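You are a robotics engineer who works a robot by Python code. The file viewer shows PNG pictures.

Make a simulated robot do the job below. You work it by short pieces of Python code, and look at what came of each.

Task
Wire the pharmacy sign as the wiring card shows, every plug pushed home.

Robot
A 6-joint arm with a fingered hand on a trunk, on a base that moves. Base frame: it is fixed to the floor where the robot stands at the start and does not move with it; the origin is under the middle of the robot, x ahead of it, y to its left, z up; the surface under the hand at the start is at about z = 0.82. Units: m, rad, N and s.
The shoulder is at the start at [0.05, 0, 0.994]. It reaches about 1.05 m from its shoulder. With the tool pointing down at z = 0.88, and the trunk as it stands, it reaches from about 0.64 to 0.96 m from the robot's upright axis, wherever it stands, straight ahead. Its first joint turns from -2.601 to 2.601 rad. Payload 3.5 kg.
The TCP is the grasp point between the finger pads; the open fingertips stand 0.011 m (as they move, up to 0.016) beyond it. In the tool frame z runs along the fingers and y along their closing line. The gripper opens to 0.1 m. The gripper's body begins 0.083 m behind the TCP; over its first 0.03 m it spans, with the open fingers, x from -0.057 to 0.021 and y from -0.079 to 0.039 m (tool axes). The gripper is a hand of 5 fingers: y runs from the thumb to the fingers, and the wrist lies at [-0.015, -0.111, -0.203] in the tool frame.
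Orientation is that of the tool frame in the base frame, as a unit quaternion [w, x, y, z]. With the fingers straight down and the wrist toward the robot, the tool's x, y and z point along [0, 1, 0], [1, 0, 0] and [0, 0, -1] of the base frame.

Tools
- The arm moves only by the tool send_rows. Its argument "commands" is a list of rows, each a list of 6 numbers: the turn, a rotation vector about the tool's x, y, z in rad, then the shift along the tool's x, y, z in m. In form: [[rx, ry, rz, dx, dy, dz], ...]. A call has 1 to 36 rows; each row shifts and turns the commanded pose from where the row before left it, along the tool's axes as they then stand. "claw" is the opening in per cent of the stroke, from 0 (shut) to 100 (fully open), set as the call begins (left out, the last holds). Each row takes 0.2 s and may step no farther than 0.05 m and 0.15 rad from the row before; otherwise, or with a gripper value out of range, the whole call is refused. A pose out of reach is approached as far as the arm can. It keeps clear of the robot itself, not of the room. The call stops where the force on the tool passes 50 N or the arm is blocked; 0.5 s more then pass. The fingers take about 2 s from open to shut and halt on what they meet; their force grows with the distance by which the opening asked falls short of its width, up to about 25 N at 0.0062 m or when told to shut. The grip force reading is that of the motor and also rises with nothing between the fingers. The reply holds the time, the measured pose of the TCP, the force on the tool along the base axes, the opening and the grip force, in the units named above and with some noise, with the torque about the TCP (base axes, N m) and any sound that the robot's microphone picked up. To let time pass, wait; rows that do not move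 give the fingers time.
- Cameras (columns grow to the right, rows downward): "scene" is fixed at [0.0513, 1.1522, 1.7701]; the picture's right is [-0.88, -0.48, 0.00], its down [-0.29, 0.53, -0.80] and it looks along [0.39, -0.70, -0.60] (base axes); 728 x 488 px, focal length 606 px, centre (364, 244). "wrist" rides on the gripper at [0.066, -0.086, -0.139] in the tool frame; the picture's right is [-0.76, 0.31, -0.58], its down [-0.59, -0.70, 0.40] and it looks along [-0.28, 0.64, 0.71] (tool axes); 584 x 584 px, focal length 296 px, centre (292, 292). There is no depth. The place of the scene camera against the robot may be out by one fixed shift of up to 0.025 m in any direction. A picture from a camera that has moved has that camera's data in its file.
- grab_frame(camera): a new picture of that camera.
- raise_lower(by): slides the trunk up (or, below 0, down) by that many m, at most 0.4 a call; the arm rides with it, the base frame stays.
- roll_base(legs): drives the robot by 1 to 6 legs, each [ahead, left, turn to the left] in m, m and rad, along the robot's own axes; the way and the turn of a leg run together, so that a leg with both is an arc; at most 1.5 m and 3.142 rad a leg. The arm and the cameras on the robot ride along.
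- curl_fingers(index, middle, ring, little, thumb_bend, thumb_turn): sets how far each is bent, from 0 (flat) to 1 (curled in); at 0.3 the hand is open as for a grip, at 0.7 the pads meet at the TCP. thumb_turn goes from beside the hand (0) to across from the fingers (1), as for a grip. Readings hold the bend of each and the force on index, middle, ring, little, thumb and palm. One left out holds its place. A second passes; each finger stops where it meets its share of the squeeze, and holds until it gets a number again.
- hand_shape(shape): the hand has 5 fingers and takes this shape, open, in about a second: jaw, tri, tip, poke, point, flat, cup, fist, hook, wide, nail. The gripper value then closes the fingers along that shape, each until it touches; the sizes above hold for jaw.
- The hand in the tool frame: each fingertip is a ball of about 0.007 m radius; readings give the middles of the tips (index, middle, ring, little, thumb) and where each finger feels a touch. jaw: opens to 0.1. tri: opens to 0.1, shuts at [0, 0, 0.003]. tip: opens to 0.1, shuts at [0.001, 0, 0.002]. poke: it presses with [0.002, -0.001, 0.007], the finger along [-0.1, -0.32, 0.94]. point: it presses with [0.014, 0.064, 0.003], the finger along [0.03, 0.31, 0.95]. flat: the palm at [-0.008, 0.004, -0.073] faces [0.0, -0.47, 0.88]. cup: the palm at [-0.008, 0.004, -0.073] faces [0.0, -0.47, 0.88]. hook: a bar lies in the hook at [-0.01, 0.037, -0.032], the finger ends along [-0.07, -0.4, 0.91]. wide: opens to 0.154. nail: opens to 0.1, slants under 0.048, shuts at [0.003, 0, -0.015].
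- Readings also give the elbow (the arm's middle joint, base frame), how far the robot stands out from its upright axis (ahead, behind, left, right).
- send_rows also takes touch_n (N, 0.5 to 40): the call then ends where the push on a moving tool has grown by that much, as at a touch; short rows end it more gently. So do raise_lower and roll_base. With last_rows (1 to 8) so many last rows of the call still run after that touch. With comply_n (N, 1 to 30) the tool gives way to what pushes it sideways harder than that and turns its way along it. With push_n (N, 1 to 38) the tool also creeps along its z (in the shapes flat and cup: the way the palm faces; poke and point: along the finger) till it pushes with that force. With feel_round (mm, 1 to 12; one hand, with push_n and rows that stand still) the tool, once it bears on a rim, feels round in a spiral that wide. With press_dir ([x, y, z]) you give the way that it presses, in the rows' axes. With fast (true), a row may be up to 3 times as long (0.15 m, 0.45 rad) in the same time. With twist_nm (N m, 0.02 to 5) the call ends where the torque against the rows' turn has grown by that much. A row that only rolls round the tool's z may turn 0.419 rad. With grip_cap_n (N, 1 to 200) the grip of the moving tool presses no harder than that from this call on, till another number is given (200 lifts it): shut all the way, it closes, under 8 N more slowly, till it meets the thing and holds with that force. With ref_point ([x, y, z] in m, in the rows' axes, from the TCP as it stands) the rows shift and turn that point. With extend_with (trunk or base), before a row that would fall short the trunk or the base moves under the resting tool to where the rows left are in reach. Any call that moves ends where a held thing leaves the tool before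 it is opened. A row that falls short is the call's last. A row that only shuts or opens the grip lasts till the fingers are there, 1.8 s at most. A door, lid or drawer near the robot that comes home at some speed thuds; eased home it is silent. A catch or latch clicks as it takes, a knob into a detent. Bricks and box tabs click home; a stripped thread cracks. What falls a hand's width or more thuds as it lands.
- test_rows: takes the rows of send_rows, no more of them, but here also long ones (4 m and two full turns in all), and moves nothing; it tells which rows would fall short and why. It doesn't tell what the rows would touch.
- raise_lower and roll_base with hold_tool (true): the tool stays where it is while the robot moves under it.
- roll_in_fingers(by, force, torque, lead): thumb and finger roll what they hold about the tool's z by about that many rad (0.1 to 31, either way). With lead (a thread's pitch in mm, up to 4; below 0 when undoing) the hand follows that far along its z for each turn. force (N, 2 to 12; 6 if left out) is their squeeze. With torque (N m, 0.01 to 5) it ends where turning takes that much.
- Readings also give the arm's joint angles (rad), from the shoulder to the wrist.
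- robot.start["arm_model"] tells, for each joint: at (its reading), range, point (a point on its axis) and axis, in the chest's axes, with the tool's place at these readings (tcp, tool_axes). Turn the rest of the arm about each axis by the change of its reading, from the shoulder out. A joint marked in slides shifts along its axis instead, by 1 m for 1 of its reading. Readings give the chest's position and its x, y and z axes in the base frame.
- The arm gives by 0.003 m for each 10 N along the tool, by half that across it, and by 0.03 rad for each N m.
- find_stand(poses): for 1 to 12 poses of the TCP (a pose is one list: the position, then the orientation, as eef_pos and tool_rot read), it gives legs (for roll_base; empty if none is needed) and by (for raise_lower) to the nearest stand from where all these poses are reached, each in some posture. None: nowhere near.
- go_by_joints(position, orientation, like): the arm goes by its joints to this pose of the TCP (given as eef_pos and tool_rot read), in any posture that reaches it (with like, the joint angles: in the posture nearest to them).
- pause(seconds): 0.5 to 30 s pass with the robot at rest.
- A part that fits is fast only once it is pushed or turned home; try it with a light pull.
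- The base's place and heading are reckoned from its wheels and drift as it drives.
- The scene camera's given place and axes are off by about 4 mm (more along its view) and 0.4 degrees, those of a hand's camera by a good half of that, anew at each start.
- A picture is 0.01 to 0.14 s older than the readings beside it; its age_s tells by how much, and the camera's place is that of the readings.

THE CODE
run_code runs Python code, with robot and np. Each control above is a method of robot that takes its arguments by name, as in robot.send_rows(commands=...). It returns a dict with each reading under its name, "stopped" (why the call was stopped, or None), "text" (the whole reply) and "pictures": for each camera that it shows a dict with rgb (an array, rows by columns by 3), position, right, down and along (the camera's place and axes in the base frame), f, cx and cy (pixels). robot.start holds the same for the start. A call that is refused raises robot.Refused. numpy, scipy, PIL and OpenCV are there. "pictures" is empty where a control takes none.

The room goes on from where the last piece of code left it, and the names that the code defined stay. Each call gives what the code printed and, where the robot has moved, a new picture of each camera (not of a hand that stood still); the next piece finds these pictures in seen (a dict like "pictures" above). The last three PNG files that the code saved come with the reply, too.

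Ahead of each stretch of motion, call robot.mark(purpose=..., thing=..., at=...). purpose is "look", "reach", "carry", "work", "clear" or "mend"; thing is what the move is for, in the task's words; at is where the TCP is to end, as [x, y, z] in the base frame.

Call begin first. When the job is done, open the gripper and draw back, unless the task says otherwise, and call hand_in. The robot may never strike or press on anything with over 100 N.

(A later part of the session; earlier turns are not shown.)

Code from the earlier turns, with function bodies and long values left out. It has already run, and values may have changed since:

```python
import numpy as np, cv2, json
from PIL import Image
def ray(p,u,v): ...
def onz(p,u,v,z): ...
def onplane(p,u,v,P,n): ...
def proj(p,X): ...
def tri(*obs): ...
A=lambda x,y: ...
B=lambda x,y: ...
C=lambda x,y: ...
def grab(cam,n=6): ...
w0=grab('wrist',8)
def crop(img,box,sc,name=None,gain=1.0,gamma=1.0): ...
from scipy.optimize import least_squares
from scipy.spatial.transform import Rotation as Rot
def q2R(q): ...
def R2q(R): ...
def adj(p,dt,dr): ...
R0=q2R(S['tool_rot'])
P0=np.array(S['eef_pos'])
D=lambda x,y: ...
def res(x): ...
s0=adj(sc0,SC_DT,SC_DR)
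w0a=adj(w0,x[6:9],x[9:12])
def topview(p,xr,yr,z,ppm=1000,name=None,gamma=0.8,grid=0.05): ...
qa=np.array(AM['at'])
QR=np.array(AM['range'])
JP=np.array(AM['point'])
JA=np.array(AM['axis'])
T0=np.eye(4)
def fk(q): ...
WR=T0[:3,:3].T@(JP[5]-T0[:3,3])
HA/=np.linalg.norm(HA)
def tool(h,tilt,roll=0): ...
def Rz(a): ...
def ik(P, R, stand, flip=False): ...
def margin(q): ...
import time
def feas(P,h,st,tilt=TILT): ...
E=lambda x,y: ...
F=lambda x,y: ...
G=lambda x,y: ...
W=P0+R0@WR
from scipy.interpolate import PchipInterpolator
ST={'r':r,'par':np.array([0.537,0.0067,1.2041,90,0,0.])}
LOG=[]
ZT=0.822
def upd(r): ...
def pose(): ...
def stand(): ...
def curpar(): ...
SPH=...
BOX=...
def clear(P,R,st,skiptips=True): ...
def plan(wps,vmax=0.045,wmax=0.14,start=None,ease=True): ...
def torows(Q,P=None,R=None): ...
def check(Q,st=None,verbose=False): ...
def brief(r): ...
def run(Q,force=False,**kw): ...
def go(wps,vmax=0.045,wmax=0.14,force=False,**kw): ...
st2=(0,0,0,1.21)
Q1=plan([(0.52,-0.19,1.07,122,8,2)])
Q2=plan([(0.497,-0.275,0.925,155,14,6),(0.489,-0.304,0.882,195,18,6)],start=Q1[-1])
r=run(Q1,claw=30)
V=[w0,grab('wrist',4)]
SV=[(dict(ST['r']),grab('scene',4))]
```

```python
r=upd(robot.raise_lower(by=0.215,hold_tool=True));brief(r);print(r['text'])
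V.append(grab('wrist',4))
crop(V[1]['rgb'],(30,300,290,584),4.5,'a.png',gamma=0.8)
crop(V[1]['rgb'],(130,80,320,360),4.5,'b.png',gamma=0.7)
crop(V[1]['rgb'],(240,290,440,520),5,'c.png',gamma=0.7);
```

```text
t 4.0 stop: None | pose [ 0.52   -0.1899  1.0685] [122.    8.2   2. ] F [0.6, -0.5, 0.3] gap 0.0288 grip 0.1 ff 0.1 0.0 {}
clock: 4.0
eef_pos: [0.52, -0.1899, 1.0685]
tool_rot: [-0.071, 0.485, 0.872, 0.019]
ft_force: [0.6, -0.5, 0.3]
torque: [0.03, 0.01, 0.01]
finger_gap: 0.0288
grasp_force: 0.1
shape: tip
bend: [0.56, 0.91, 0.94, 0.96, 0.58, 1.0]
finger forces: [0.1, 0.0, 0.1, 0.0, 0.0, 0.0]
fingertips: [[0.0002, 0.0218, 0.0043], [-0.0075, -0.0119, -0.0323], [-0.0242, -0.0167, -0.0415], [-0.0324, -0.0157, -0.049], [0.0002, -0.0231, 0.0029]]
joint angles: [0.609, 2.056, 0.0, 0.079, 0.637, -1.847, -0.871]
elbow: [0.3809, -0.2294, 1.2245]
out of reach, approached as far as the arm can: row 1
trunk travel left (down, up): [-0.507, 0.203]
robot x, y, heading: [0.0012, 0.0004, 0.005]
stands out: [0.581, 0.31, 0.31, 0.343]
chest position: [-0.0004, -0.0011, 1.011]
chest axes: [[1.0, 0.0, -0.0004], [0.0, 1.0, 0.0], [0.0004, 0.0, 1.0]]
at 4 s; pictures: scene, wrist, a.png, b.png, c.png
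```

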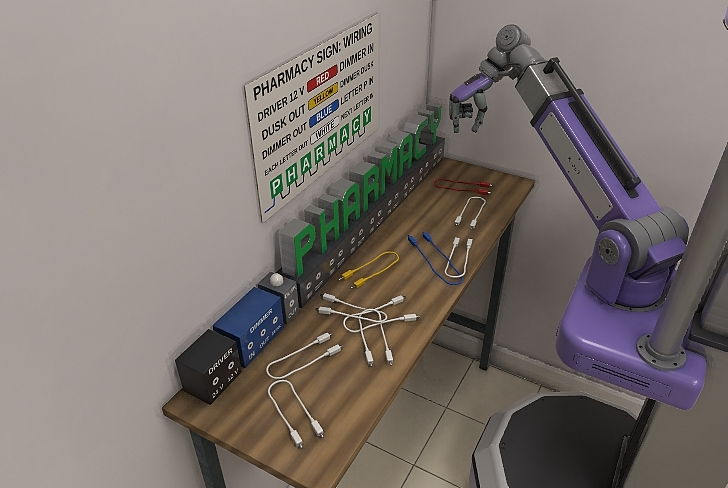

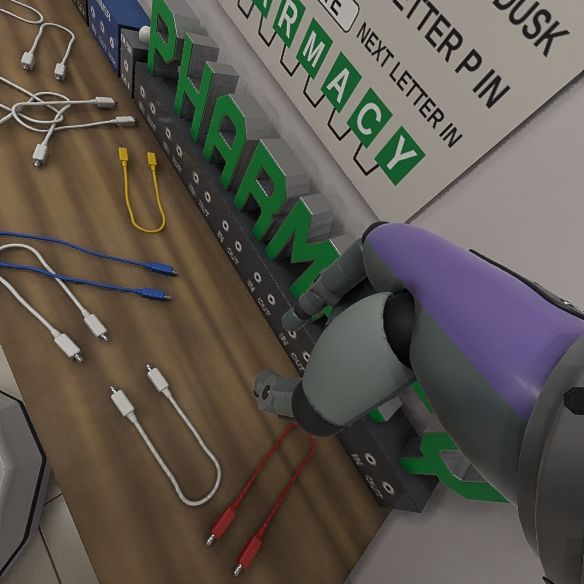

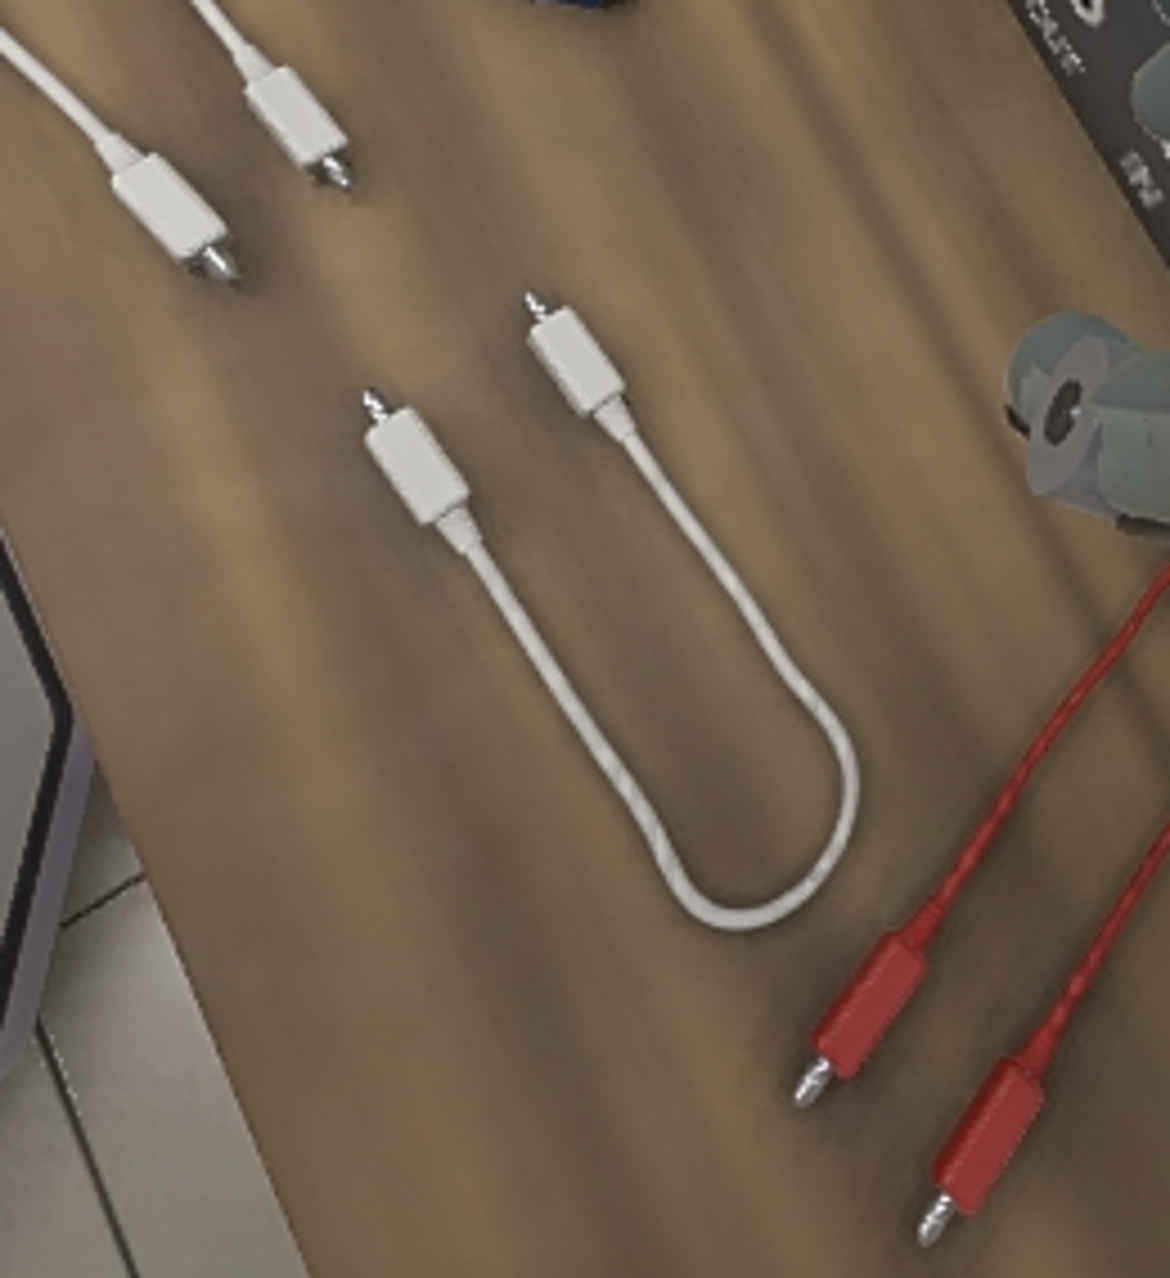

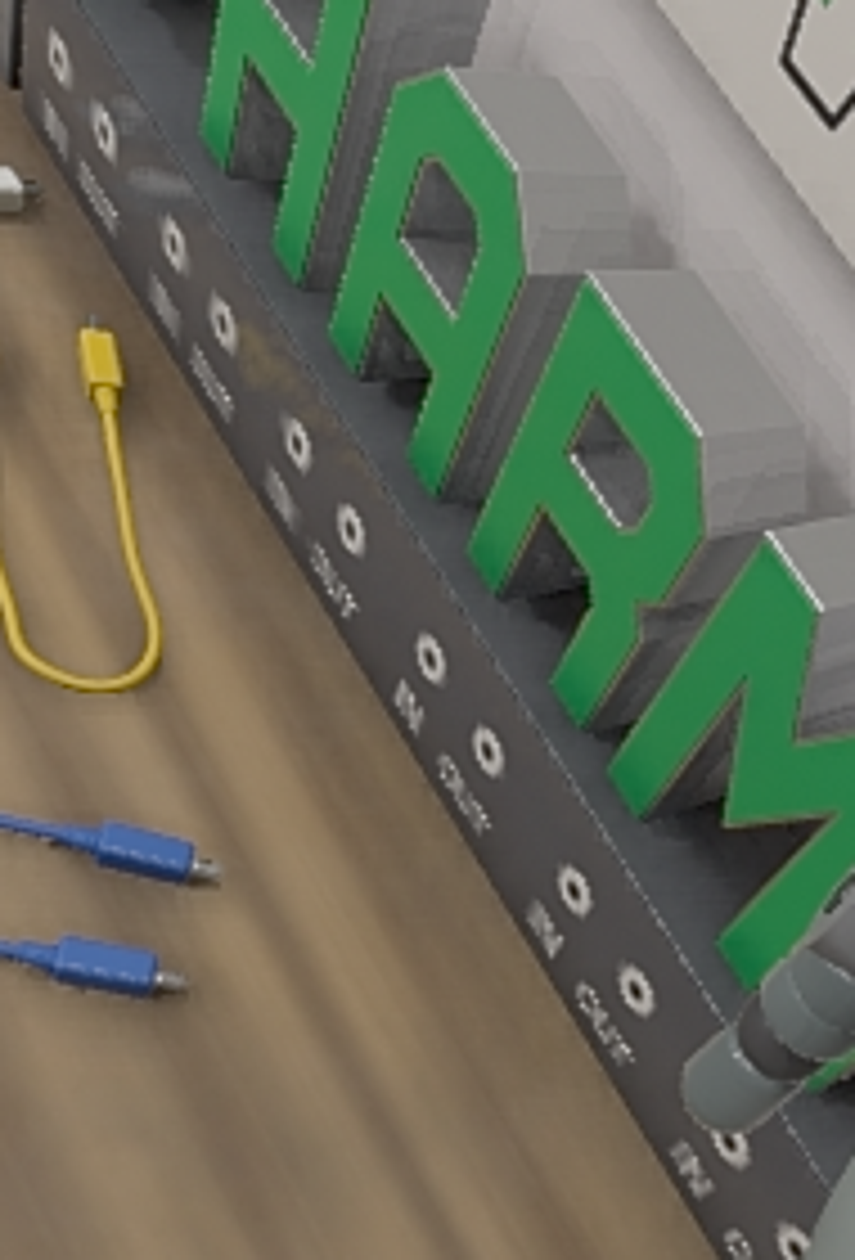

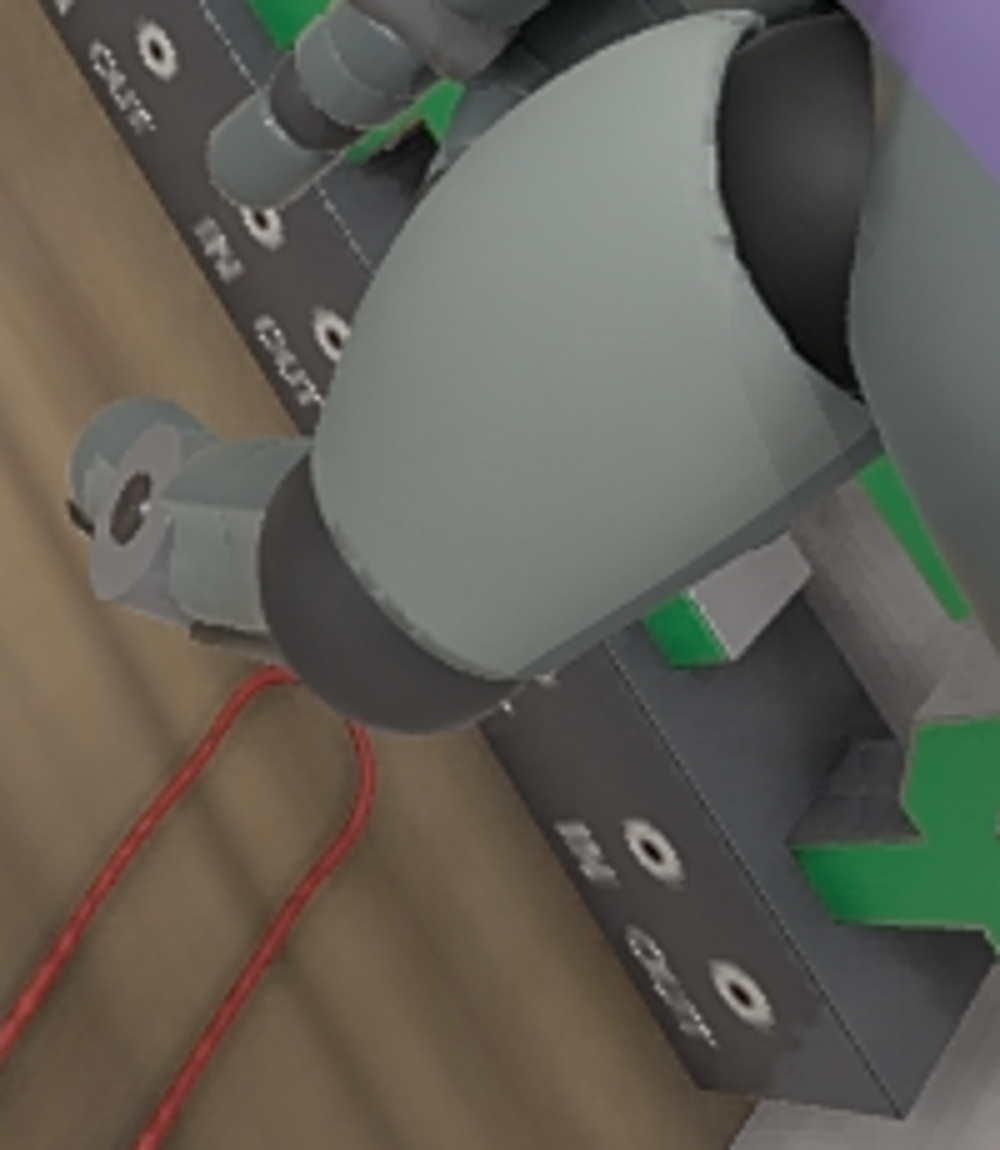

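```python
p=curpar()
def test(Q):
    t=robot.test_rows(commands=torows(Q));print(t['text']);return t
for d in ([0,0,-0.01],[0,0,-0.05],[0,0,-0.15],[-0.03,0.02,0]):
    q=p.copy();q[:3]+=d;print(d,ik(q[:3],tool(*q[3:]),stand()));test([q])
print('---');Q2=plan([(0.497,-0.275,0.925,155,14,4),(0.489,-0.304,0.882,195,16,4),(0.489,-0.304,0.832,195,16,4)]);test(Q2)
print(robot.find_stand(poses=[[0.489,-0.304,0.832]+[float(v) for v in R2q(tool(195,16,4))]])['text'])
```

```text
[0, 0, -0.01] [ 0.6039  2.0393  0.      0.0728  0.6323 -1.8306 -0.8797]
every row is in reach
fingertips at the last pose, as now bent (base frame): [[0.539, -0.178, 1.056], [0.518, -0.206, 1.091], [0.523, -0.222, 1.098], [0.529, -0.231, 1.105], [0.501, -0.201, 1.058]]
[0, 0, -0.05] [ 0.6039  1.9726  0.      0.0559  0.623  -1.7767 -0.9199]
would fall short: row 1 (row 1: the arm would meet the robot's body; short by 0.044 m and 0.0 rad; the last pose is in reach with the trunk moved by -0.05 m; with extend_with the robot looks for a place from which the rows are in reach)
fingertips at the last pose, as now bent (base frame): [[0.539, -0.178, 1.015], [0.518, -0.206, 1.051], [0.524, -0.222, 1.058], [0.529, -0.231, 1.065], [0.501, -0.201, 1.018]]
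[0, 0, -0.15] [ 0.6039  1.7895  0.      0.0252  0.6091 -1.627  -1.0266]
would fall short: row 1 (row 1: the arm would meet the robot's body; short by 0.144 m and 0.0 rad; another posture of the arm reaches the last pose; with extend_with the robot looks for a place from which the rows are in reach)
fingertips at the last pose, as now bent (base frame): [[0.539, -0.177, 0.916], [0.518, -0.206, 0.951], [0.524, -0.222, 0.958], [0.529, -0.231, 0.965], [0.501, -0.201, 0.918]]
[-0.03, 0.02, 0] [ 0.6052  2.0872  0.      0.0458  0.6409 -1.8699 -0.851 ]
every row is in reach
fingertips at the last pose, as now bent (base frame): [[0.509, -0.158, 1.065], [0.488, -0.186, 1.101], [0.493, -0.203, 1.108], [0.499, -0.211, 1.114], [0.471, -0.182, 1.068]]
---
would fall short: row 1, 2, 3, 4, 5, 6, 7, 8, 9, 10, 11, 12 (row 1: the arm would meet the robot's body; short by 0.026 m and 0.07 rad; the last pose is in reach with the trunk moved by 0.15 m; with extend_with the robot looks for a place from which the rows are in reach)
fingertips at the last pose, as now bent (base frame): [[0.483, -0.283, 0.828], [0.508, -0.309, 0.863], [0.527, -0.308, 0.868], [0.537, -0.305, 0.873], [0.495, -0.326, 0.832]]
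legs: [[0.0, -0.075, 0.0]]
by: 0.1
at 4 s; pictures: scene, wrist
```

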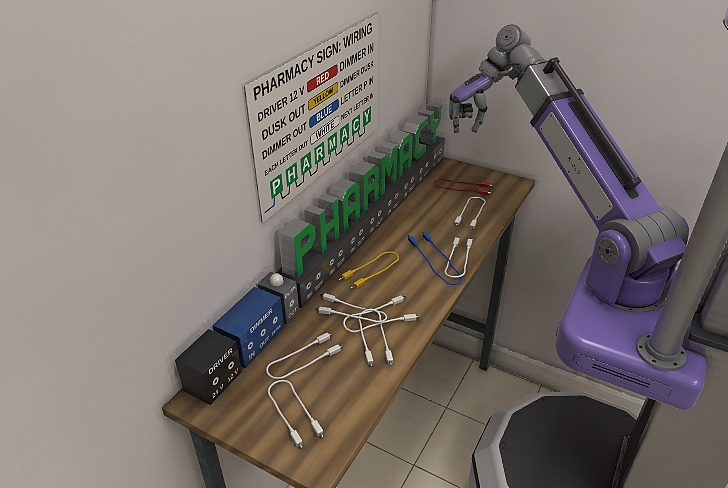

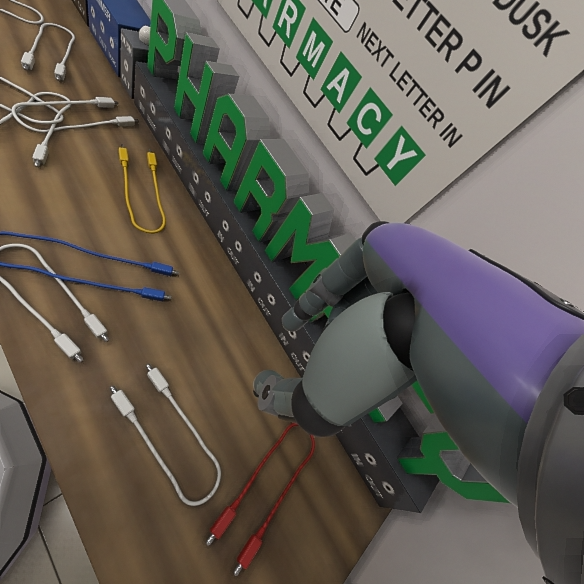

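```python
import re
def rowsT(Ts):
    P,R=pose();rows=[]
    for Pn,Rn in Ts:
        rows.append([float(v) for v in np.r_[Rot.from_matrix(R.T@Rn).as_rotvec(),R.T@(Pn-P)]]);P,R=Pn,Rn
    return rows
def fkw(q):
    T=fk(q);st=stand();return Rz(st[2])@T[:3,3]+[st[0],st[1],st[3]],Rz(st[2])@T[:3,:3]
qc=np.array(ST['r']['joint angles'])
def sweep(q2,q4,sg):
    qs=[];a=qc.copy();a[0]=0.3;qs.append(a.copy());a[0]=0;qs.append(a.copy())
    a[1]=(q2+qc[1])/2;a[3]=q4;qs.append(a.copy());a[1]=q2;qs.append(a.copy())
    n0=len(qs);vals=np.arange(1,27)*0.05*sg
    for v in vals: a[0]=v;qs.append(a.copy())
    t=robot.test_rows(commands=rowsT([fkw(q) for q in qs]))['text']
    m=re.search(r'would fall short: row (\d+)[^(]*\(row \d+: ([^;]*)',t)
    if not m: return 'all'
    k=int(m.group(1))-1-n0
    return ('%.2f'%vals[k] if k>=0 else 'pre%d'%k)+' '+m.group(2)[-12:]
for q4 in (0.03,0.2):
    for q2 in (1.1,1.3,1.5,1.7,1.9,2.05):
        print(q4,q2,sweep(q2,q4,1),'|',sweep(q2,q4,-1))
```

```text
0.03 1.1 pre-4 robot's body | pre-4 robot's body
0.03 1.3 pre-4 robot's body | pre-4 robot's body
0.03 1.5 pre-4 robot's body | pre-4 robot's body
0.03 1.7 pre-4 robot's body | pre-4 robot's body
0.03 1.9 pre-4 robot's body | pre-4 robot's body
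0.03 2.05 pre-4 robot's body | pre-4 robot's body
0.2 1.1 pre-4 robot's body | pre-4 robot's body
0.2 1.3 pre-4 robot's body | pre-4 robot's body
0.2 1.5 pre-4 robot's body | pre-4 robot's body
0.2 1.7 pre-4 robot's body | pre-4 robot's body
0.2 1.9 pre-4 robot's body | pre-4 robot's body
0.2 2.05 pre-4 robot's body | pre-4 robot's body
at 4 s; pictures: scene, wrist
```

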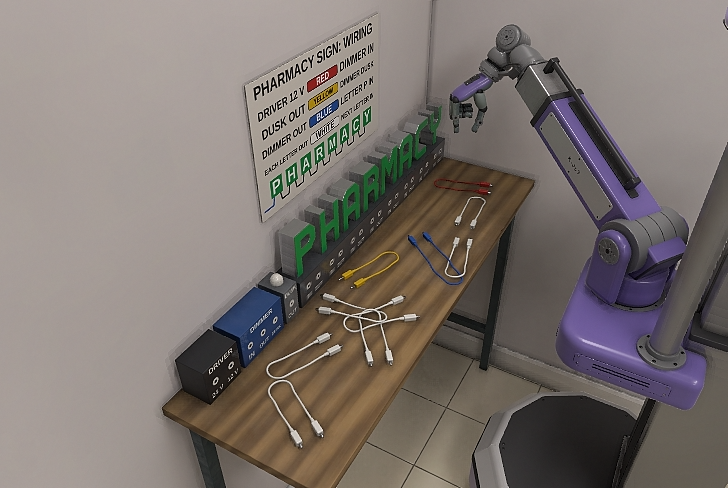

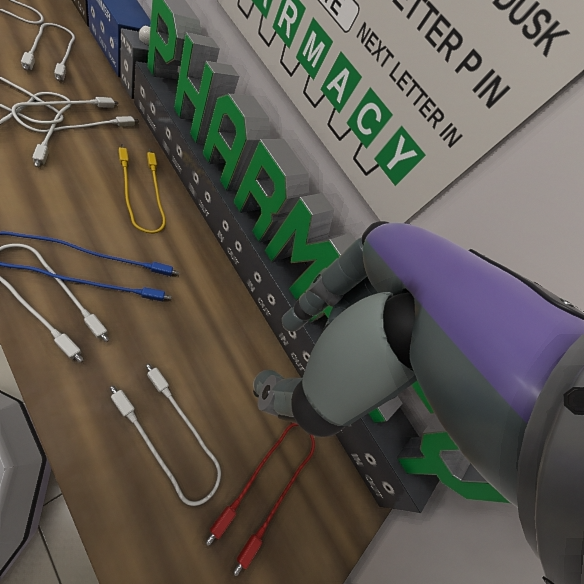

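```python
def probe(qs):
    t=robot.test_rows(commands=rowsT([fkw(q) for q in qs]))['text']
    return t.split('\nfingertips')[0][:260]
print(fkw(qc),pose())
for j,d in [(0,0.03),(0,-0.03),(1,0.03),(1,-0.03),(3,0.01),(3,-0.007),(4,0.05),(4,-0.05),(5,0.05),(5,-0.05),(6,0.05),(6,-0.05)]:
    qs=[qc+np.eye(7)[j]*d*k for k in range(1,11)]
    print(j,d,probe(qs))
```

```text
(array([ 0.5197, -0.1922,  1.0695]), array([[-0.5194,  0.8479, -0.106 ],
       [ 0.8422,  0.529 ,  0.1042],
       [ 0.1444, -0.0352, -0.9889]])) (array([ 0.52  , -0.1899,  1.0685]), array([[-0.52  ,  0.8477, -0.1053],
       [ 0.8423,  0.5293,  0.1019],
       [ 0.1421, -0.0357, -0.9892]]))
0 0.03 would fall short: row 1, 5 (row 1: the arm would meet the robot's body; short by 0.016 m and 0.035 rad; the last pose is in reach with the trunk moved by -0.05 m; with extend_with the robot looks for a place from which the rows are in reach)
0 -0.03 would fall short: row 1, 5 (row 1: the arm would meet the robot's body; short by 0.012 m and 0.035 rad; the last pose is in reach with the trunk moved by -0.05 m; with extend_with the robot looks for a place from which the rows are in reach)
1 0.03 would fall short: row 1, 5 (row 1: the arm would meet the robot's body; short by 0.015 m and 0.035 rad; no clear posture reaches the last pose from here; it does with the base -0.1 m ahead and 0.0 to the left; it does with the tool turned by [0.227, 0.14, 0.01
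1 -0.03 would fall short: row 1, 4, 5 (row 1: the arm would meet the robot's body; short by 0.013 m and 0.035 rad; the last pose is in reach with the trunk moved by -0.05 m; with extend_with the robot looks for a place from which the rows are in reach)
3 0.01 would fall short: row 1, 5 (row 1: the arm would meet the robot's body; short by 0.012 m and 0.0 rad; the last pose is in reach with the trunk moved by -0.05 m; with extend_with the robot looks for a place from which the rows are in reach)
3 -0.007 would fall short: row 1, 5 (row 1: the arm would meet the robot's body; short by 0.006 m and 0.0 rad; the last pose is in reach with the trunk moved by -0.05 m; with extend_with the robot looks for a place from which the rows are in reach)
4 0.05 would fall short: row 1, 2, 3, 4, 5, 6, 7, 8, 9, 10 (row 1: the arm would meet the robot's body; short by 0.009 m and 0.052 rad; the last pose is in reach with the trunk moved by -0.1 m; with extend_with the robot looks for a place from which the rows are in r
4 -0.05 would fall short: row 1, 5, 6, 7, 8, 9, 10 (row 1: the arm would meet the robot's body; short by 0.011 m and 0.035 rad; the last pose is in reach with the trunk moved by 0.1 m; with extend_with the robot looks for a place from which the rows are in reach)
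5 0.05 every row is in reach
5 -0.05 would fall short: row 1, 2, 3, 4, 5, 6, 7, 8, 9, 10 (row 1: the arm would meet the robot's body; short by 0.011 m and 0.052 rad; no clear posture reaches the last pose from here; it does with the base -0.141 m ahead and -0.141 to the left and the trunk moved b
6 0.05 every row is in reach
6 -0.05 would fall short: row 1 (row 1: the arm would meet the robot's body; short by 0.004 m and 0.052 rad; the last pose is in reach with the trunk moved by 0.2 m; with extend_with the robot looks for a place from which the rows are in reach)
at 4 s; pictures: scene, wrist
```

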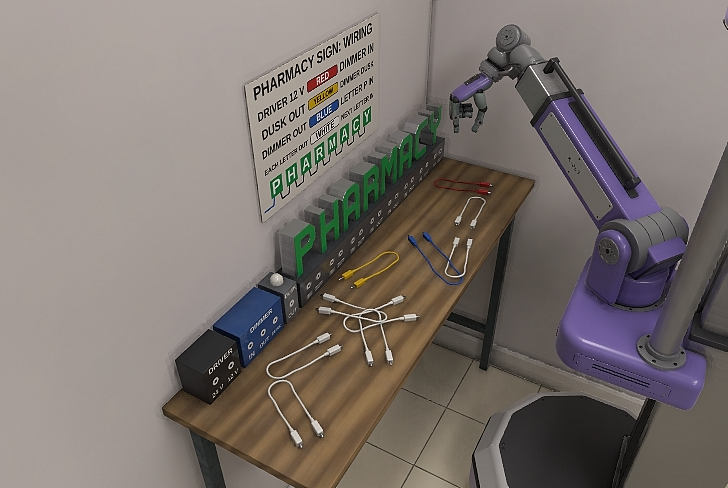

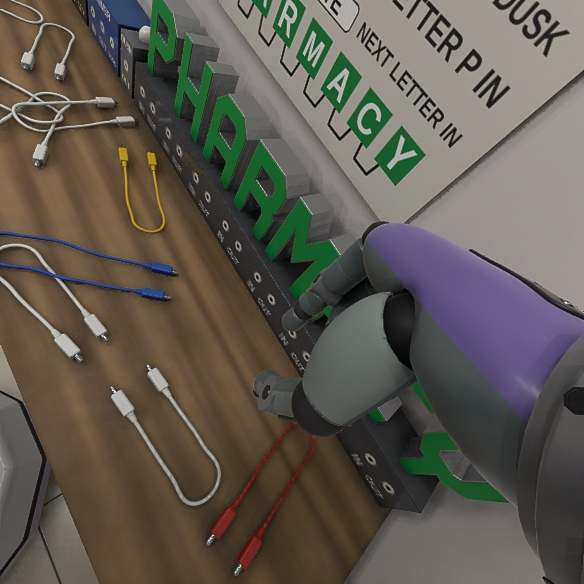

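```python
def sweep6(q5,q7,q4=None,q2=None,q1=None):
    a=qc.copy();qs=[]
    for v in (-1.75,-1.6,-1.3): a[5]=v;qs.append(a.copy())
    b=a.copy();b[4]=q5;b[6]=q7
    if q4 is not None:b[3]=q4
    if q2 is not None:b[1]=q2
    if q1 is not None:b[0]=q1
    for s in np.linspace(0,1,13)[1:]: qs.append(a+(b-a)*s)
    n0=len(qs);vals=-1.3-0.035*np.arange(1,21)
    for v in vals: b[5]=v;qs.append(b.copy())
    t=robot.test_rows(commands=rowsT([fkw(q) for q in qs]))['text']
    m=re.search(r'would fall short: row (\d+)[^(]*\(row \d+: ([^;]*)',t)
    if not m: return '  all '
    k=int(m.group(1))-1-n0
    return ('%.2f'%vals[k] if k>=0 else 'p%d'%k)+('b' if 'body' in m.group(2) else 'j')
t0=time.time()
q7s=[-2.8,-2.4,-2.0,-1.7,-1.4,-1.1,-0.85,-0.5,0,1.0,2.0,2.8]
print('     ',q7s)
for q4 in (0.08,0.2):
  for q5 in (0.64,0.2,-0.5):
    print(q4,q5,' '.join(sweep6(q5,q7,q4) for q7 in q7s))
print(time.time()-t0)
```

```text
[-2.8, -2.4, -2.0, -1.7, -1.4, -1.1, -0.85, -0.5, 0, 1.0, 2.0, 2.8]
0.08 0.64   all    all    all  -1.72b -1.55b -1.62b -1.90b   all    all    all    all    all 
0.08 0.2   all    all    all  -1.69b -1.62b -1.62b -1.86b   all    all    all    all    all 
0.08 -0.5   all    all    all  -1.72b -1.55b -1.65b -1.83b   all    all    all    all    all 
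0.2 0.64   all    all    all  -1.72b -1.55b -1.62b -1.90b   all    all    all    all    all 
0.2 0.2   all    all    all  -1.69b -1.62b -1.62b -1.86b   all    all    all    all    all 
0.2 -0.5   all    all    all  -1.72b -1.55b -1.65b -1.83b   all    all    all    all    all 
11.23477840423584
at 4 s; pictures: scene, wrist
```

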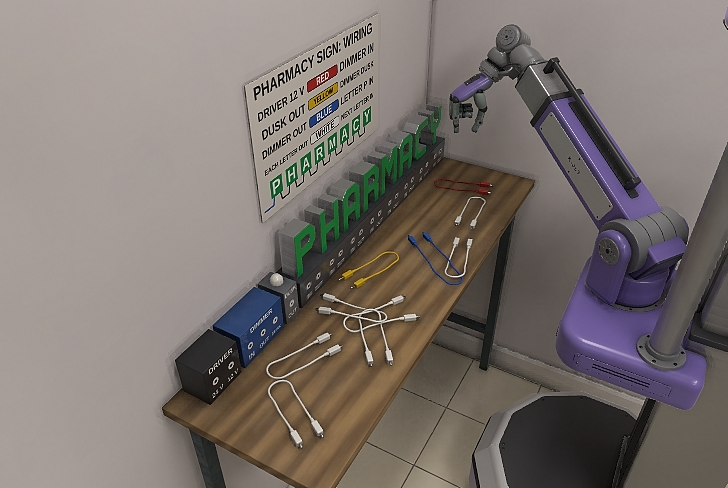

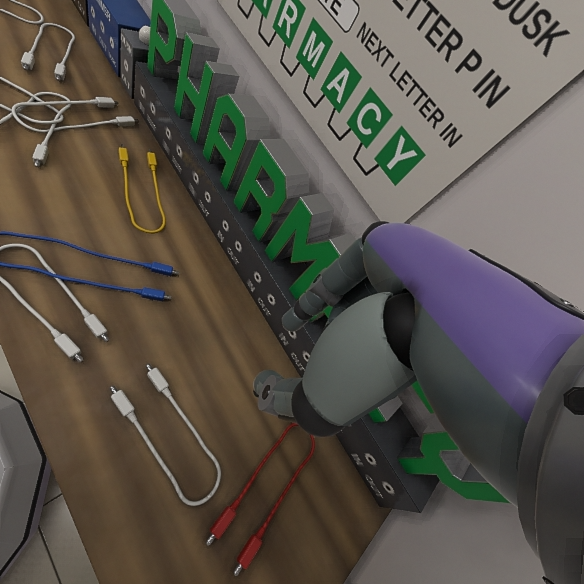

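```python
def q6lim(q7): return np.interp(q7,[-2.1,-1.95,-1.7,-1.4,-1.1,-0.85,-0.6,-0.4],[2.1,1.92,1.655,1.515,1.58,1.79,1.95,2.1])
def margin(q):
    m=np.minimum(q-QR[:,0],QR[:,1]-q)*[1,1,0,5,1,1,1];m[2]=q6lim(q[6]) +q[5] if q[5]<0 else q6lim((q[6]+2*np.pi)%(2*np.pi)-np.pi)-q[5]
    return m.min(),int(m.argmin())
def sweep(q2,q4,sg):
    qs=[];a=qc.copy()
    for v in (-1.7,-1.3): a[5]=v;qs.append(a.copy())
    b=a.copy();b[0]=0;b[1]=q2;b[3]=q4
    for s in np.linspace(0,1,9)[1:]: qs.append(a+(b-a)*s)
    n0=len(qs);vals=np.arange(1,25)*0.055*sg
    for v in vals: b[0]=v;qs.append(b.copy())
    t=robot.test_rows(commands=rowsT([fkw(q) for q in qs]))['text']
    m=re.search(r'would fall short: row (\d+)[^(]*\(row \d+: ([^;]*)',t)
    if not m: return 'all'
    k=int(m.group(1))-1-n0
    return ('%.2f'%vals[k] if k>=0 else 'pre%d'%k)+' '+m.group(2)[-12:]
for q4 in (0.02,0.25):
    for q2 in (1.05,1.25,1.5,1.8):
        print(q4,q2,sweep(q2,q4,1),'|',sweep(q2,q4,-1))
```

```text
0.02 1.05 all | all
0.02 1.25 all | all
0.02 1.5 all | all
0.02 1.8 all | all
0.25 1.05 all | all
0.25 1.25 all | all
0.25 1.5 all | all
0.25 1.8 all | all
at 4 s; pictures: scene, wrist
```

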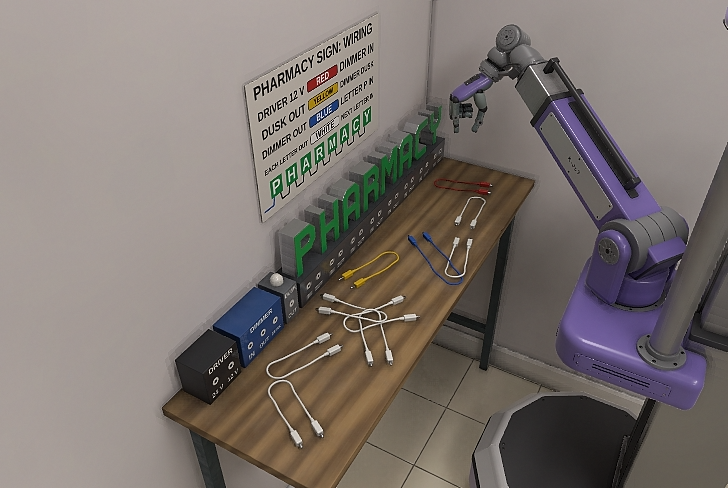

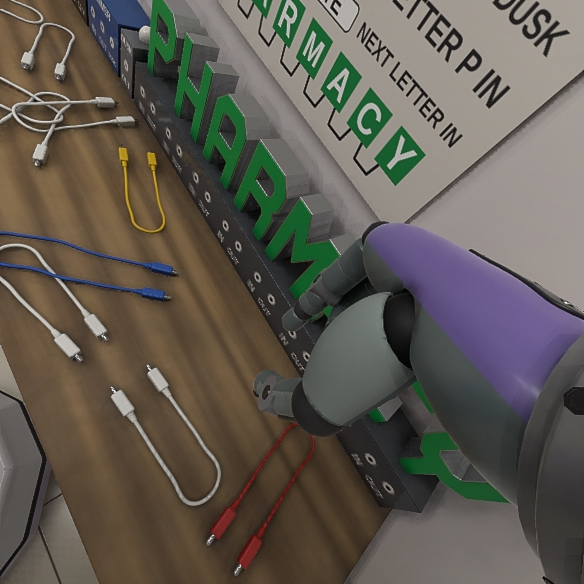

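```python
def toolv(a):
    h,t,ro=np.radians(a).T;z=np.zeros_like(h)
    d=np.stack([np.cos(h),np.sin(h),z],1);up=np.array([0,0,1.])
    X=d*np.cos(t)[:,None]+up*np.sin(t)[:,None];Z=d*np.sin(t)[:,None]-up*np.cos(t)[:,None]
    return Rot.from_rotvec(d*ro[:,None]).as_matrix()@np.stack([X,np.cross(Z,X),Z],2)
W0=JP[5]-JP[1];L0=np.linalg.norm(W0);az0=np.arctan2(W0[1],W0[0]);el0=np.arcsin(W0[2]/L0)
REF=T0[:3,:3].T@(Rot.from_rotvec(JA[6]*(-qa[6])).as_matrix().T@JA[5])
dot=lambda a,b:(a*b).sum(-1)
def ikv(Q,st,R=None):
    if R is None: R=toolv(Q[:,3:])
    Rb=Rz(st[2]);Pl=(Q[:,:3]-[st[0],st[1],st[3]])@Rb;Rl=Rb.T@R
    W=Pl+Rl@WR-JP[1];L=np.linalg.norm(W,axis=1);az=np.arctan2(W[:,1],W[:,0]);el=np.arcsin(W[:,2]/L)
    q=np.tile(qa,(len(Q),1));q[:,0]-=az-az0;q[:,1]+=el-el0;q[:,3]+=L-L0
    a=W/L[:,None];s=np.stack([np.sin(az),-np.cos(az),0*az],1);hA=Rl@HA
    n=np.cross(hA,a);n/=np.linalg.norm(n,axis=1)[:,None];ref=Rl@REF
    q[:,5]=-np.arccos(np.clip(dot(hA,a),-1,1));q[:,4]=np.arctan2(dot(np.cross(s,n),a),dot(s,n));q[:,6]=np.arctan2(dot(np.cross(n,ref),hA),dot(n,ref))
    return q
SC_=np.array([c for c,_ in SPH]);SR_=np.array([r_ for _,r_ in SPH])
def clearv(Q,st,R):
    P=Q[:,:3];X=P[:,None]+np.einsum('nij,kj->nki',R,SC_)
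    W=X[:,-1];sh=np.array([st[0]+0.05*np.cos(st[2]),st[1]+0.05*np.sin(st[2]),st[3]]);u=sh-W;u/=np.linalg.norm(u,axis=1)[:,None]
    X=np.concatenate([X,W[:,None]+u[:,None]*np.array([0.08,0.14,0.22,0.32])[None,:,None]],1);rad=np.r_[SR_,0.048,0.07,0.075,0.09]
    lo=np.array([b[0] for b in BOX]);hi=np.array([b[1] for b in BOX])
    e=np.maximum(lo-X[:,:,None],X[:,:,None]-hi)
    d=np.linalg.norm(np.maximum(0,e),axis=-1)+np.minimum(0,e.max(-1))-rad[None,:,None]
    return d.min(2)
SCL=np.array([0.045]*3+[8.0]*3)
def opt(wps,start=None,st=None,N=12,zmin=0.87,cl=0.022,jm=0.06,wo=0.15):
    # smooth path near the straight one through wps that keeps joints and clearance
    st=st or stand();p0=curpar() if start is None else np.array(start,float)
    Q=plan(wps,vmax=0.004,wmax=0.012,start=p0,ease=False);Q=np.vstack([p0,Q])
    ii=np.linspace(0,len(Q)-1,N+2);Qi=np.stack([np.interp(ii,np.arange(len(Q)),Q[:,k]) for k in range(6)],1)
    sub=np.linspace(0,N+1,2*(N+1)+1)[1:-1]
    def f(x):
        Dv=np.vstack([np.zeros(6),x.reshape(N,6),np.zeros(6)]);K=Qi+Dv*SCL
        Kk=np.stack([np.interp(sub,np.arange(N+2),K[:,k]) for k in range(6)],1)
        R=toolv(Kk[:,3:]);q=ikv(Kk,st,R)
        m=(np.minimum(q-QR[:,0],QR[:,1]-q)*[1,1,0,5,1,1,1]);m[:,2]=q6lim(q[:,6])+q[:,5]
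        m=np.c_[m,-q[:,5]-0.25]
        c=clearv(Kk,st,R)
        return np.r_[wo*x,np.diff(Dv,axis=0).ravel()*0.5,np.diff(Dv,2,axis=0).ravel()*1.5,60*np.minimum(0,m-jm).ravel(),300*np.minimum(0,c-cl).ravel(),200*np.minimum(0,Kk[:,2]-zmin)]
    x=np.zeros(N*6)
    if np.abs(f(x)).max()>1e-6: x=least_squares(f,x,max_nfev=40).x
    else: return plan(wps,start=p0)
    K=Qi[1:].copy();K[:-1]+=x.reshape(N,6)*SCL
    return plan(K,start=p0)
st2=(0,0,0,1.21)
Qa=plan([(0.522,-0.19,1.06,120,0,2),(0.52,-0.215,0.98,122,-6,5)]);check(Qa,verbose=True);test(Qa)
for cz in (1.05,1.1,1.15,1.21): check(Qa[-1:],(0,0,0,cz),True)
Qb=opt([(0.489,-0.304,0.875,195,15,3)],start=Qa[-1],st=st2,zmin=0.865,jm=0.04,cl=0.018);check(Qb,st2,True)
```

```text
rows 5 margin -0.038 joint 2 row 0 clear (0.1173, 'letters', 6) row 4 max joint step 0.08
[  0.521  -0.19    1.067 120.894   4.552   2.011] [ 0.59  2.07  0.    0.07  0.59 -1.8  -0.89] (0.1329, 'side', 13)
[  0.522  -0.191   1.053 120.026  -1.614   2.132] [ 0.57  2.07  0.    0.04  0.53 -1.71 -0.93] (0.1408, 'letters', 5)
[  0.521  -0.202   1.02  120.588  -4.867   3.372] [ 0.57  2.01  0.    0.03  0.48 -1.65 -1.01] (0.1273, 'letters', 5)
[  0.521  -0.211   0.993 121.441  -5.841   4.456] [ 0.58  1.97  0.    0.02  0.47 -1.61 -1.06] (0.12, 'letters', 6)
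[  0.52   -0.215   0.98  122.     -6.      5.   ] [ 0.58  1.94  0.    0.02  0.46 -1.6  -1.09] (0.1173, 'letters', 6)
would fall short: row 4, 5 (row 4: the arm would meet the robot's body; short by 0.022 m and 0.017 rad; the last pose is in reach with the trunk moved by 0.05 m; with extend_with the robot looks for a place from which the rows are in reach)
fingertips at the last pose, as now bent (base frame): [[0.539, -0.204, 0.976], [0.515, -0.223, 1.015], [0.521, -0.238, 1.026], [0.525, -0.244, 1.035], [0.501, -0.227, 0.981]]
rows 1 margin 0.037 joint 3 row 0 clear (0.1173, 'letters', 6) row 0 max joint step 0.00
[  0.52   -0.215   0.98  122.     -6.      5.   ] [ 0.59  1.87  0.    0.01  0.47 -1.53 -1.12] (0.1173, 'letters', 6)
rows 1 margin -0.024 joint 3 row 0 clear (0.1173, 'letters', 6) row 0 max joint step 0.00
[  0.52   -0.215   0.98  122.     -6.      5.   ] [ 0.59  1.77  0.   -0.    0.47 -1.44 -1.17] (0.1173, 'letters', 6)
rows 1 margin -0.059 joint 3 row 0 clear (0.1173, 'letters', 6) row 0 max joint step 0.00
[  0.52   -0.215   0.98  122.     -6.      5.   ] [ 0.59  1.66  0.   -0.01  0.48 -1.35 -1.22] (0.1173, 'letters', 6)
rows 1 margin -0.067 joint 3 row 0 clear (0.1173, 'letters', 6) row 0 max joint step 0.00
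[  0.52   -0.215   0.98  122.     -6.      5.   ] [ 0.59  1.53  0.   -0.01  0.49 -1.24 -1.28] (0.1173, 'letters', 6)
rows 11 margin 0.038 joint 5 row 10 clear (0.0182, 'side', 13) row 8 max joint step 0.11
[  0.529  -0.226   0.974 126.136  -3.696   5.409] [ 0.6   1.52  0.    0.01  0.52 -1.31 -1.34] (0.1043, 'letters', 6)
[  0.537  -0.242   0.964 133.344  -0.487   5.769] [ 0.63  1.51  0.    0.05  0.54 -1.41 -1.45] (0.0898, 'side', 13)
[  0.538  -0.252   0.953 140.792   1.992   5.773] [ 0.64  1.49  0.    0.08  0.55 -1.51 -1.56] (0.0665, 'side', 13)
[  0.533  -0.26    0.942 148.337   3.966   5.55 ] [ 0.65  1.47  0.    0.1   0.54 -1.59 -1.67] (0.0496, 'side', 13)
[  0.526  -0.267   0.931 155.904   5.716   5.218] [ 0.66  1.45  0.    0.12  0.52 -1.67 -1.78] (0.0373, 'side', 13)
[  0.518  -0.273   0.92  163.465   7.424   4.855] [ 0.66  1.44  0.    0.14  0.48 -1.75 -1.88] (0.0285, 'side', 13)
[  0.511  -0.279   0.91  171.01    9.159   4.489] [ 0.66  1.42  0.    0.15  0.44 -1.81 -1.99] (0.0226, 'side', 13)
[  0.503  -0.285   0.899 178.535  10.944   4.109] [ 0.65  1.4   0.    0.16  0.38 -1.87 -2.1 ] (0.0194, 'side', 13)
[  0.497  -0.293   0.888 186.035  12.775   3.669] [ 0.64  1.38  0.    0.18  0.31 -1.92 -2.21] (0.0182, 'side', 13)
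[  0.492  -0.3     0.879 192.016  14.257   3.238] [ 0.63  1.37  0.    0.18  0.25 -1.96 -2.3 ] (0.0183, 'side', 13)
[  0.489  -0.304   0.875 195.     15.      3.   ] [ 0.63  1.36  0.    0.19  0.21 -1.97 -2.34] (0.0188, 'side', 13)
at 4 s; pictures: scene, wrist
```

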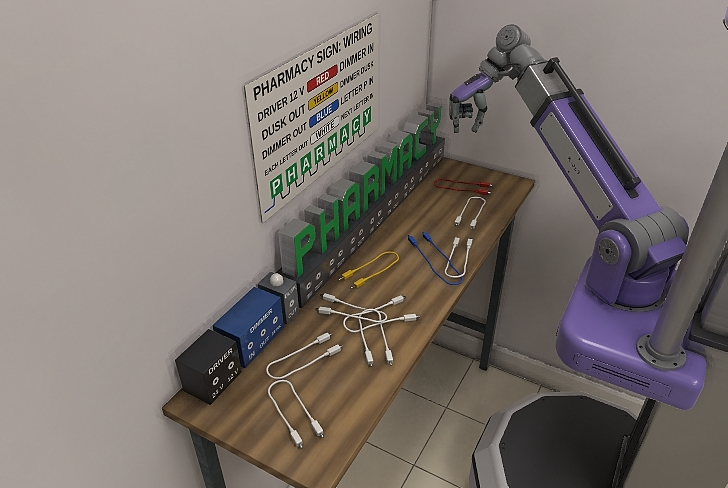

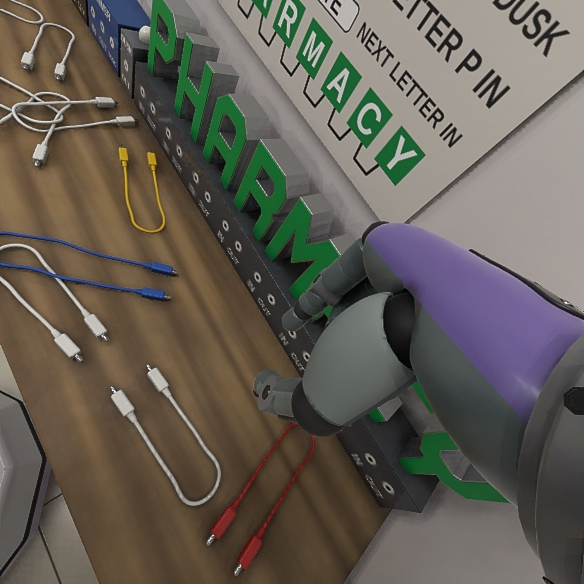

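```python
Qa=plan([(0.524,-0.195,1.06,118,2,2),(0.54,-0.24,0.97,114,-4,2)]);check(Qa,verbose=True);t=test(Qa)
oks=[check(Qa[-1:],(0,0,0,cz),True) for cz in (1.05,1.1,1.15,1.21)]
if 'every row' in t['text'] and all(oks):
    r=run(Qa,force=True)
    V.append(grab('wrist',4))
    r=upd(robot.raise_lower(by=0.198,hold_tool=True));brief(r);print(r['text'])
```

```text
rows 5 margin -0.018 joint 2 row 0 clear (0.1019, 'letters', 6) row 4 max joint step 0.11
[  0.522  -0.192   1.066 119.752   4.704   2.016] [ 0.59  2.07  0.    0.07  0.59 -1.79 -0.87] (0.1322, 'side', 13)
[  0.528  -0.203   1.044 116.197  -0.72    2.   ] [ 0.58  2.04  0.    0.05  0.52 -1.68 -0.89] (0.1314, 'letters', 5)
[  0.534  -0.22    1.011 114.556  -3.173   2.   ] [ 0.59  1.98  0.    0.04  0.49 -1.59 -0.94] (0.1141, 'letters', 5)
[  0.538  -0.233   0.984 114.058  -3.915   2.   ] [ 0.61  1.93  0.    0.03  0.48 -1.54 -0.97] (0.105, 'letters', 5)
[  0.54  -0.24   0.97 114.    -4.     2.  ] [ 0.62  1.9   0.    0.03  0.48 -1.51 -0.99] (0.1019, 'letters', 6)
every row is in reach
fingertips at the last pose, as now bent (base frame): [[0.561, -0.231, 0.967], [0.533, -0.249, 1.005], [0.536, -0.265, 1.015], [0.539, -0.272, 1.023], [0.52, -0.249, 0.97]]
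rows 1 margin 0.112 joint 3 row 0 clear (0.1019, 'letters', 6) row 0 max joint step 0.00
[  0.54  -0.24   0.97 114.    -4.     2.  ] [ 0.62  1.83  0.    0.02  0.49 -1.45 -1.03] (0.1019, 'letters', 6)
rows 1 margin 0.061 joint 3 row 0 clear (0.1019, 'letters', 6) row 0 max joint step 0.00
[  0.54  -0.24   0.97 114.    -4.     2.  ] [ 0.62  1.73  0.    0.01  0.5  -1.36 -1.08] (0.1019, 'letters', 6)
rows 1 margin 0.035 joint 3 row 0 clear (0.1019, 'letters', 6) row 0 max joint step 0.00
[  0.54  -0.24   0.97 114.    -4.     2.  ] [ 0.62  1.63  0.    0.01  0.51 -1.27 -1.13] (0.1019, 'letters', 6)
rows 1 margin 0.036 joint 3 row 0 clear (0.1019, 'letters', 6) row 0 max joint step 0.00
[  0.54  -0.24   0.97 114.    -4.     2.  ] [ 0.62  1.5   0.    0.01  0.53 -1.17 -1.19] (0.1019, 'letters', 6)
rows 5 margin -0.018 joint 2 row 0 clear (0.1019, 'letters', 6) row 4 max joint step 0.11
t 6.1 stop: None | pose [ 0.5418 -0.2396  0.9727] [114.1  -4.2   1.9] F [0.1, -0.5, 0.1] gap 0.0288 grip 0.0 ff 0.1 0.0 {}
t 9.6 stop: None | pose [ 0.5417 -0.2395  0.9722] [114.1  -4.2   1.9] F [0.1, -0.4, 0.3] gap 0.0288 grip 0.2 ff 0.1 0.1 {}
clock: 9.6
eef_pos: [0.5417, -0.2395, 0.9722]
tool_rot: [0.022, 0.543, 0.839, -0.034]
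ft_force: [0.1, -0.4, 0.3]
torque: [0.0, -0.02, 0.01]
finger_gap: 0.0288
grasp_force: 0.2
shape: tip
bend: [0.56, 0.91, 0.94, 0.96, 0.58, 1.0]
finger forces: [0.1, 0.0, 0.0, 0.0, 0.1, 0.0]
fingertips: [[0.0002, 0.0218, 0.0043], [-0.0075, -0.0119, -0.0323], [-0.0242, -0.0167, -0.0415], [-0.0324, -0.0157, -0.049], [0.0002, -0.0231, 0.0029]]
joint angles: [0.62, 1.504, 0.0, 0.007, 0.534, -1.166, -1.194]
elbow: [0.3625, -0.2247, 1.1851]
trunk travel left (down, up): [-0.705, 0.005]
robot x, y, heading: [0.0012, 0.0004, 0.005]
stands out: [0.59, 0.31, 0.31, 0.34]
chest position: [0.0009, 0.0006, 1.2113]
chest axes: [[1.0, 0.0, -0.0004], [0.0, 1.0, 0.0], [0.0004, 0.0, 1.0]]
at 10 s; pictures: scene, wrist
```

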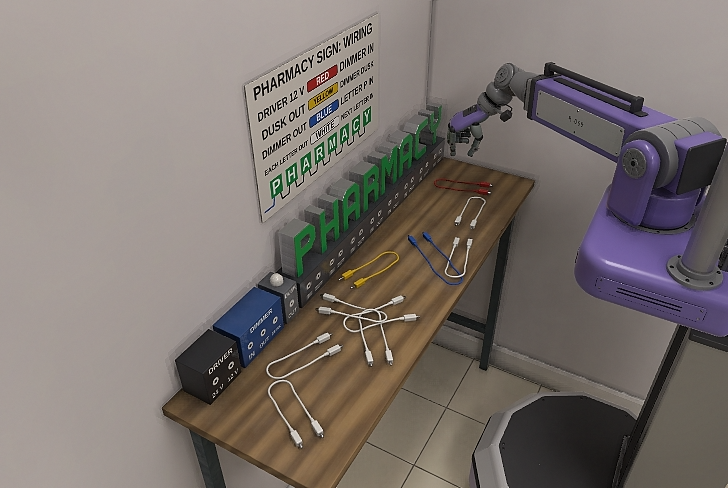

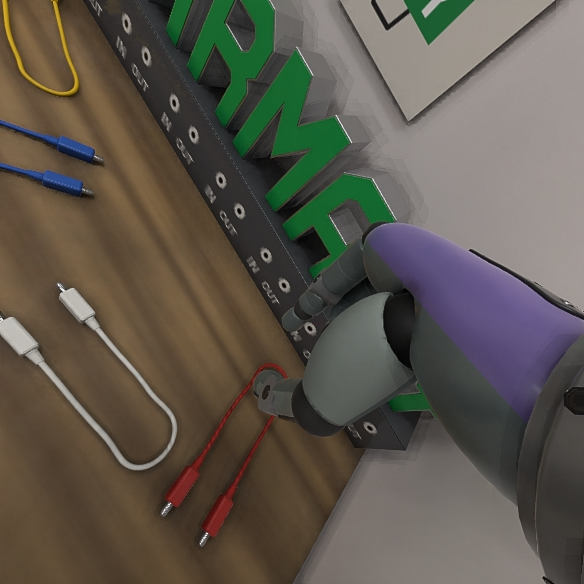

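```python
V.append(grab('wrist',4));SV.append((dict(ST['r']),grab('scene',4)))
print(len(V))
ims=[crop(V[4]['rgb'],(150,450,240,555),8,gamma=0.8),crop(V[4]['rgb'],(0,275,110,380),8,gamma=0.8)]
def hcat(ims,name):
    ims=[i if isinstance(i,Image.Image) else Image.fromarray(i) for i in ims]
    W=sum(i.width for i in ims);H=max(i.height for i in ims);o=Image.new('RGB',(W,H));x=0
    for i in ims:o.paste(i,(x,0));x+=i.width
    if name:o.save(name)
    return o
hcat(ims,'a.png')
def faceview(p,y0,y1,z0,z1,xf,ppm=6000,gamma=0.8,ang=0):
    W=int((y1-y0)*ppm);H=int((z1-z0)*ppm)
    Y,Z=np.meshgrid(y1-(np.arange(W)+.5)/ppm,z1-(np.arange(H)+.5)/ppm)
    uv=proj(p,np.stack([xf+ang*(Y-(y0+y1)/2),Y,Z],-1))-0.5
    a=cv2.remap(np.asarray(p['rgb'],np.float32),uv[...,0].astype(np.float32),uv[...,1].astype(np.float32),cv2.INTER_CUBIC)
    return (255*(np.clip(a,0,255)/255)**gamma).astype(np.uint8)
Image.fromarray(np.vstack([faceview(v,-0.24,0.05,0.815,0.90,0.672,5000) for v in (V[1],V[4])])).save('b.png')
```

```text
5
at 10 s; pictures: a.png, b.png
```

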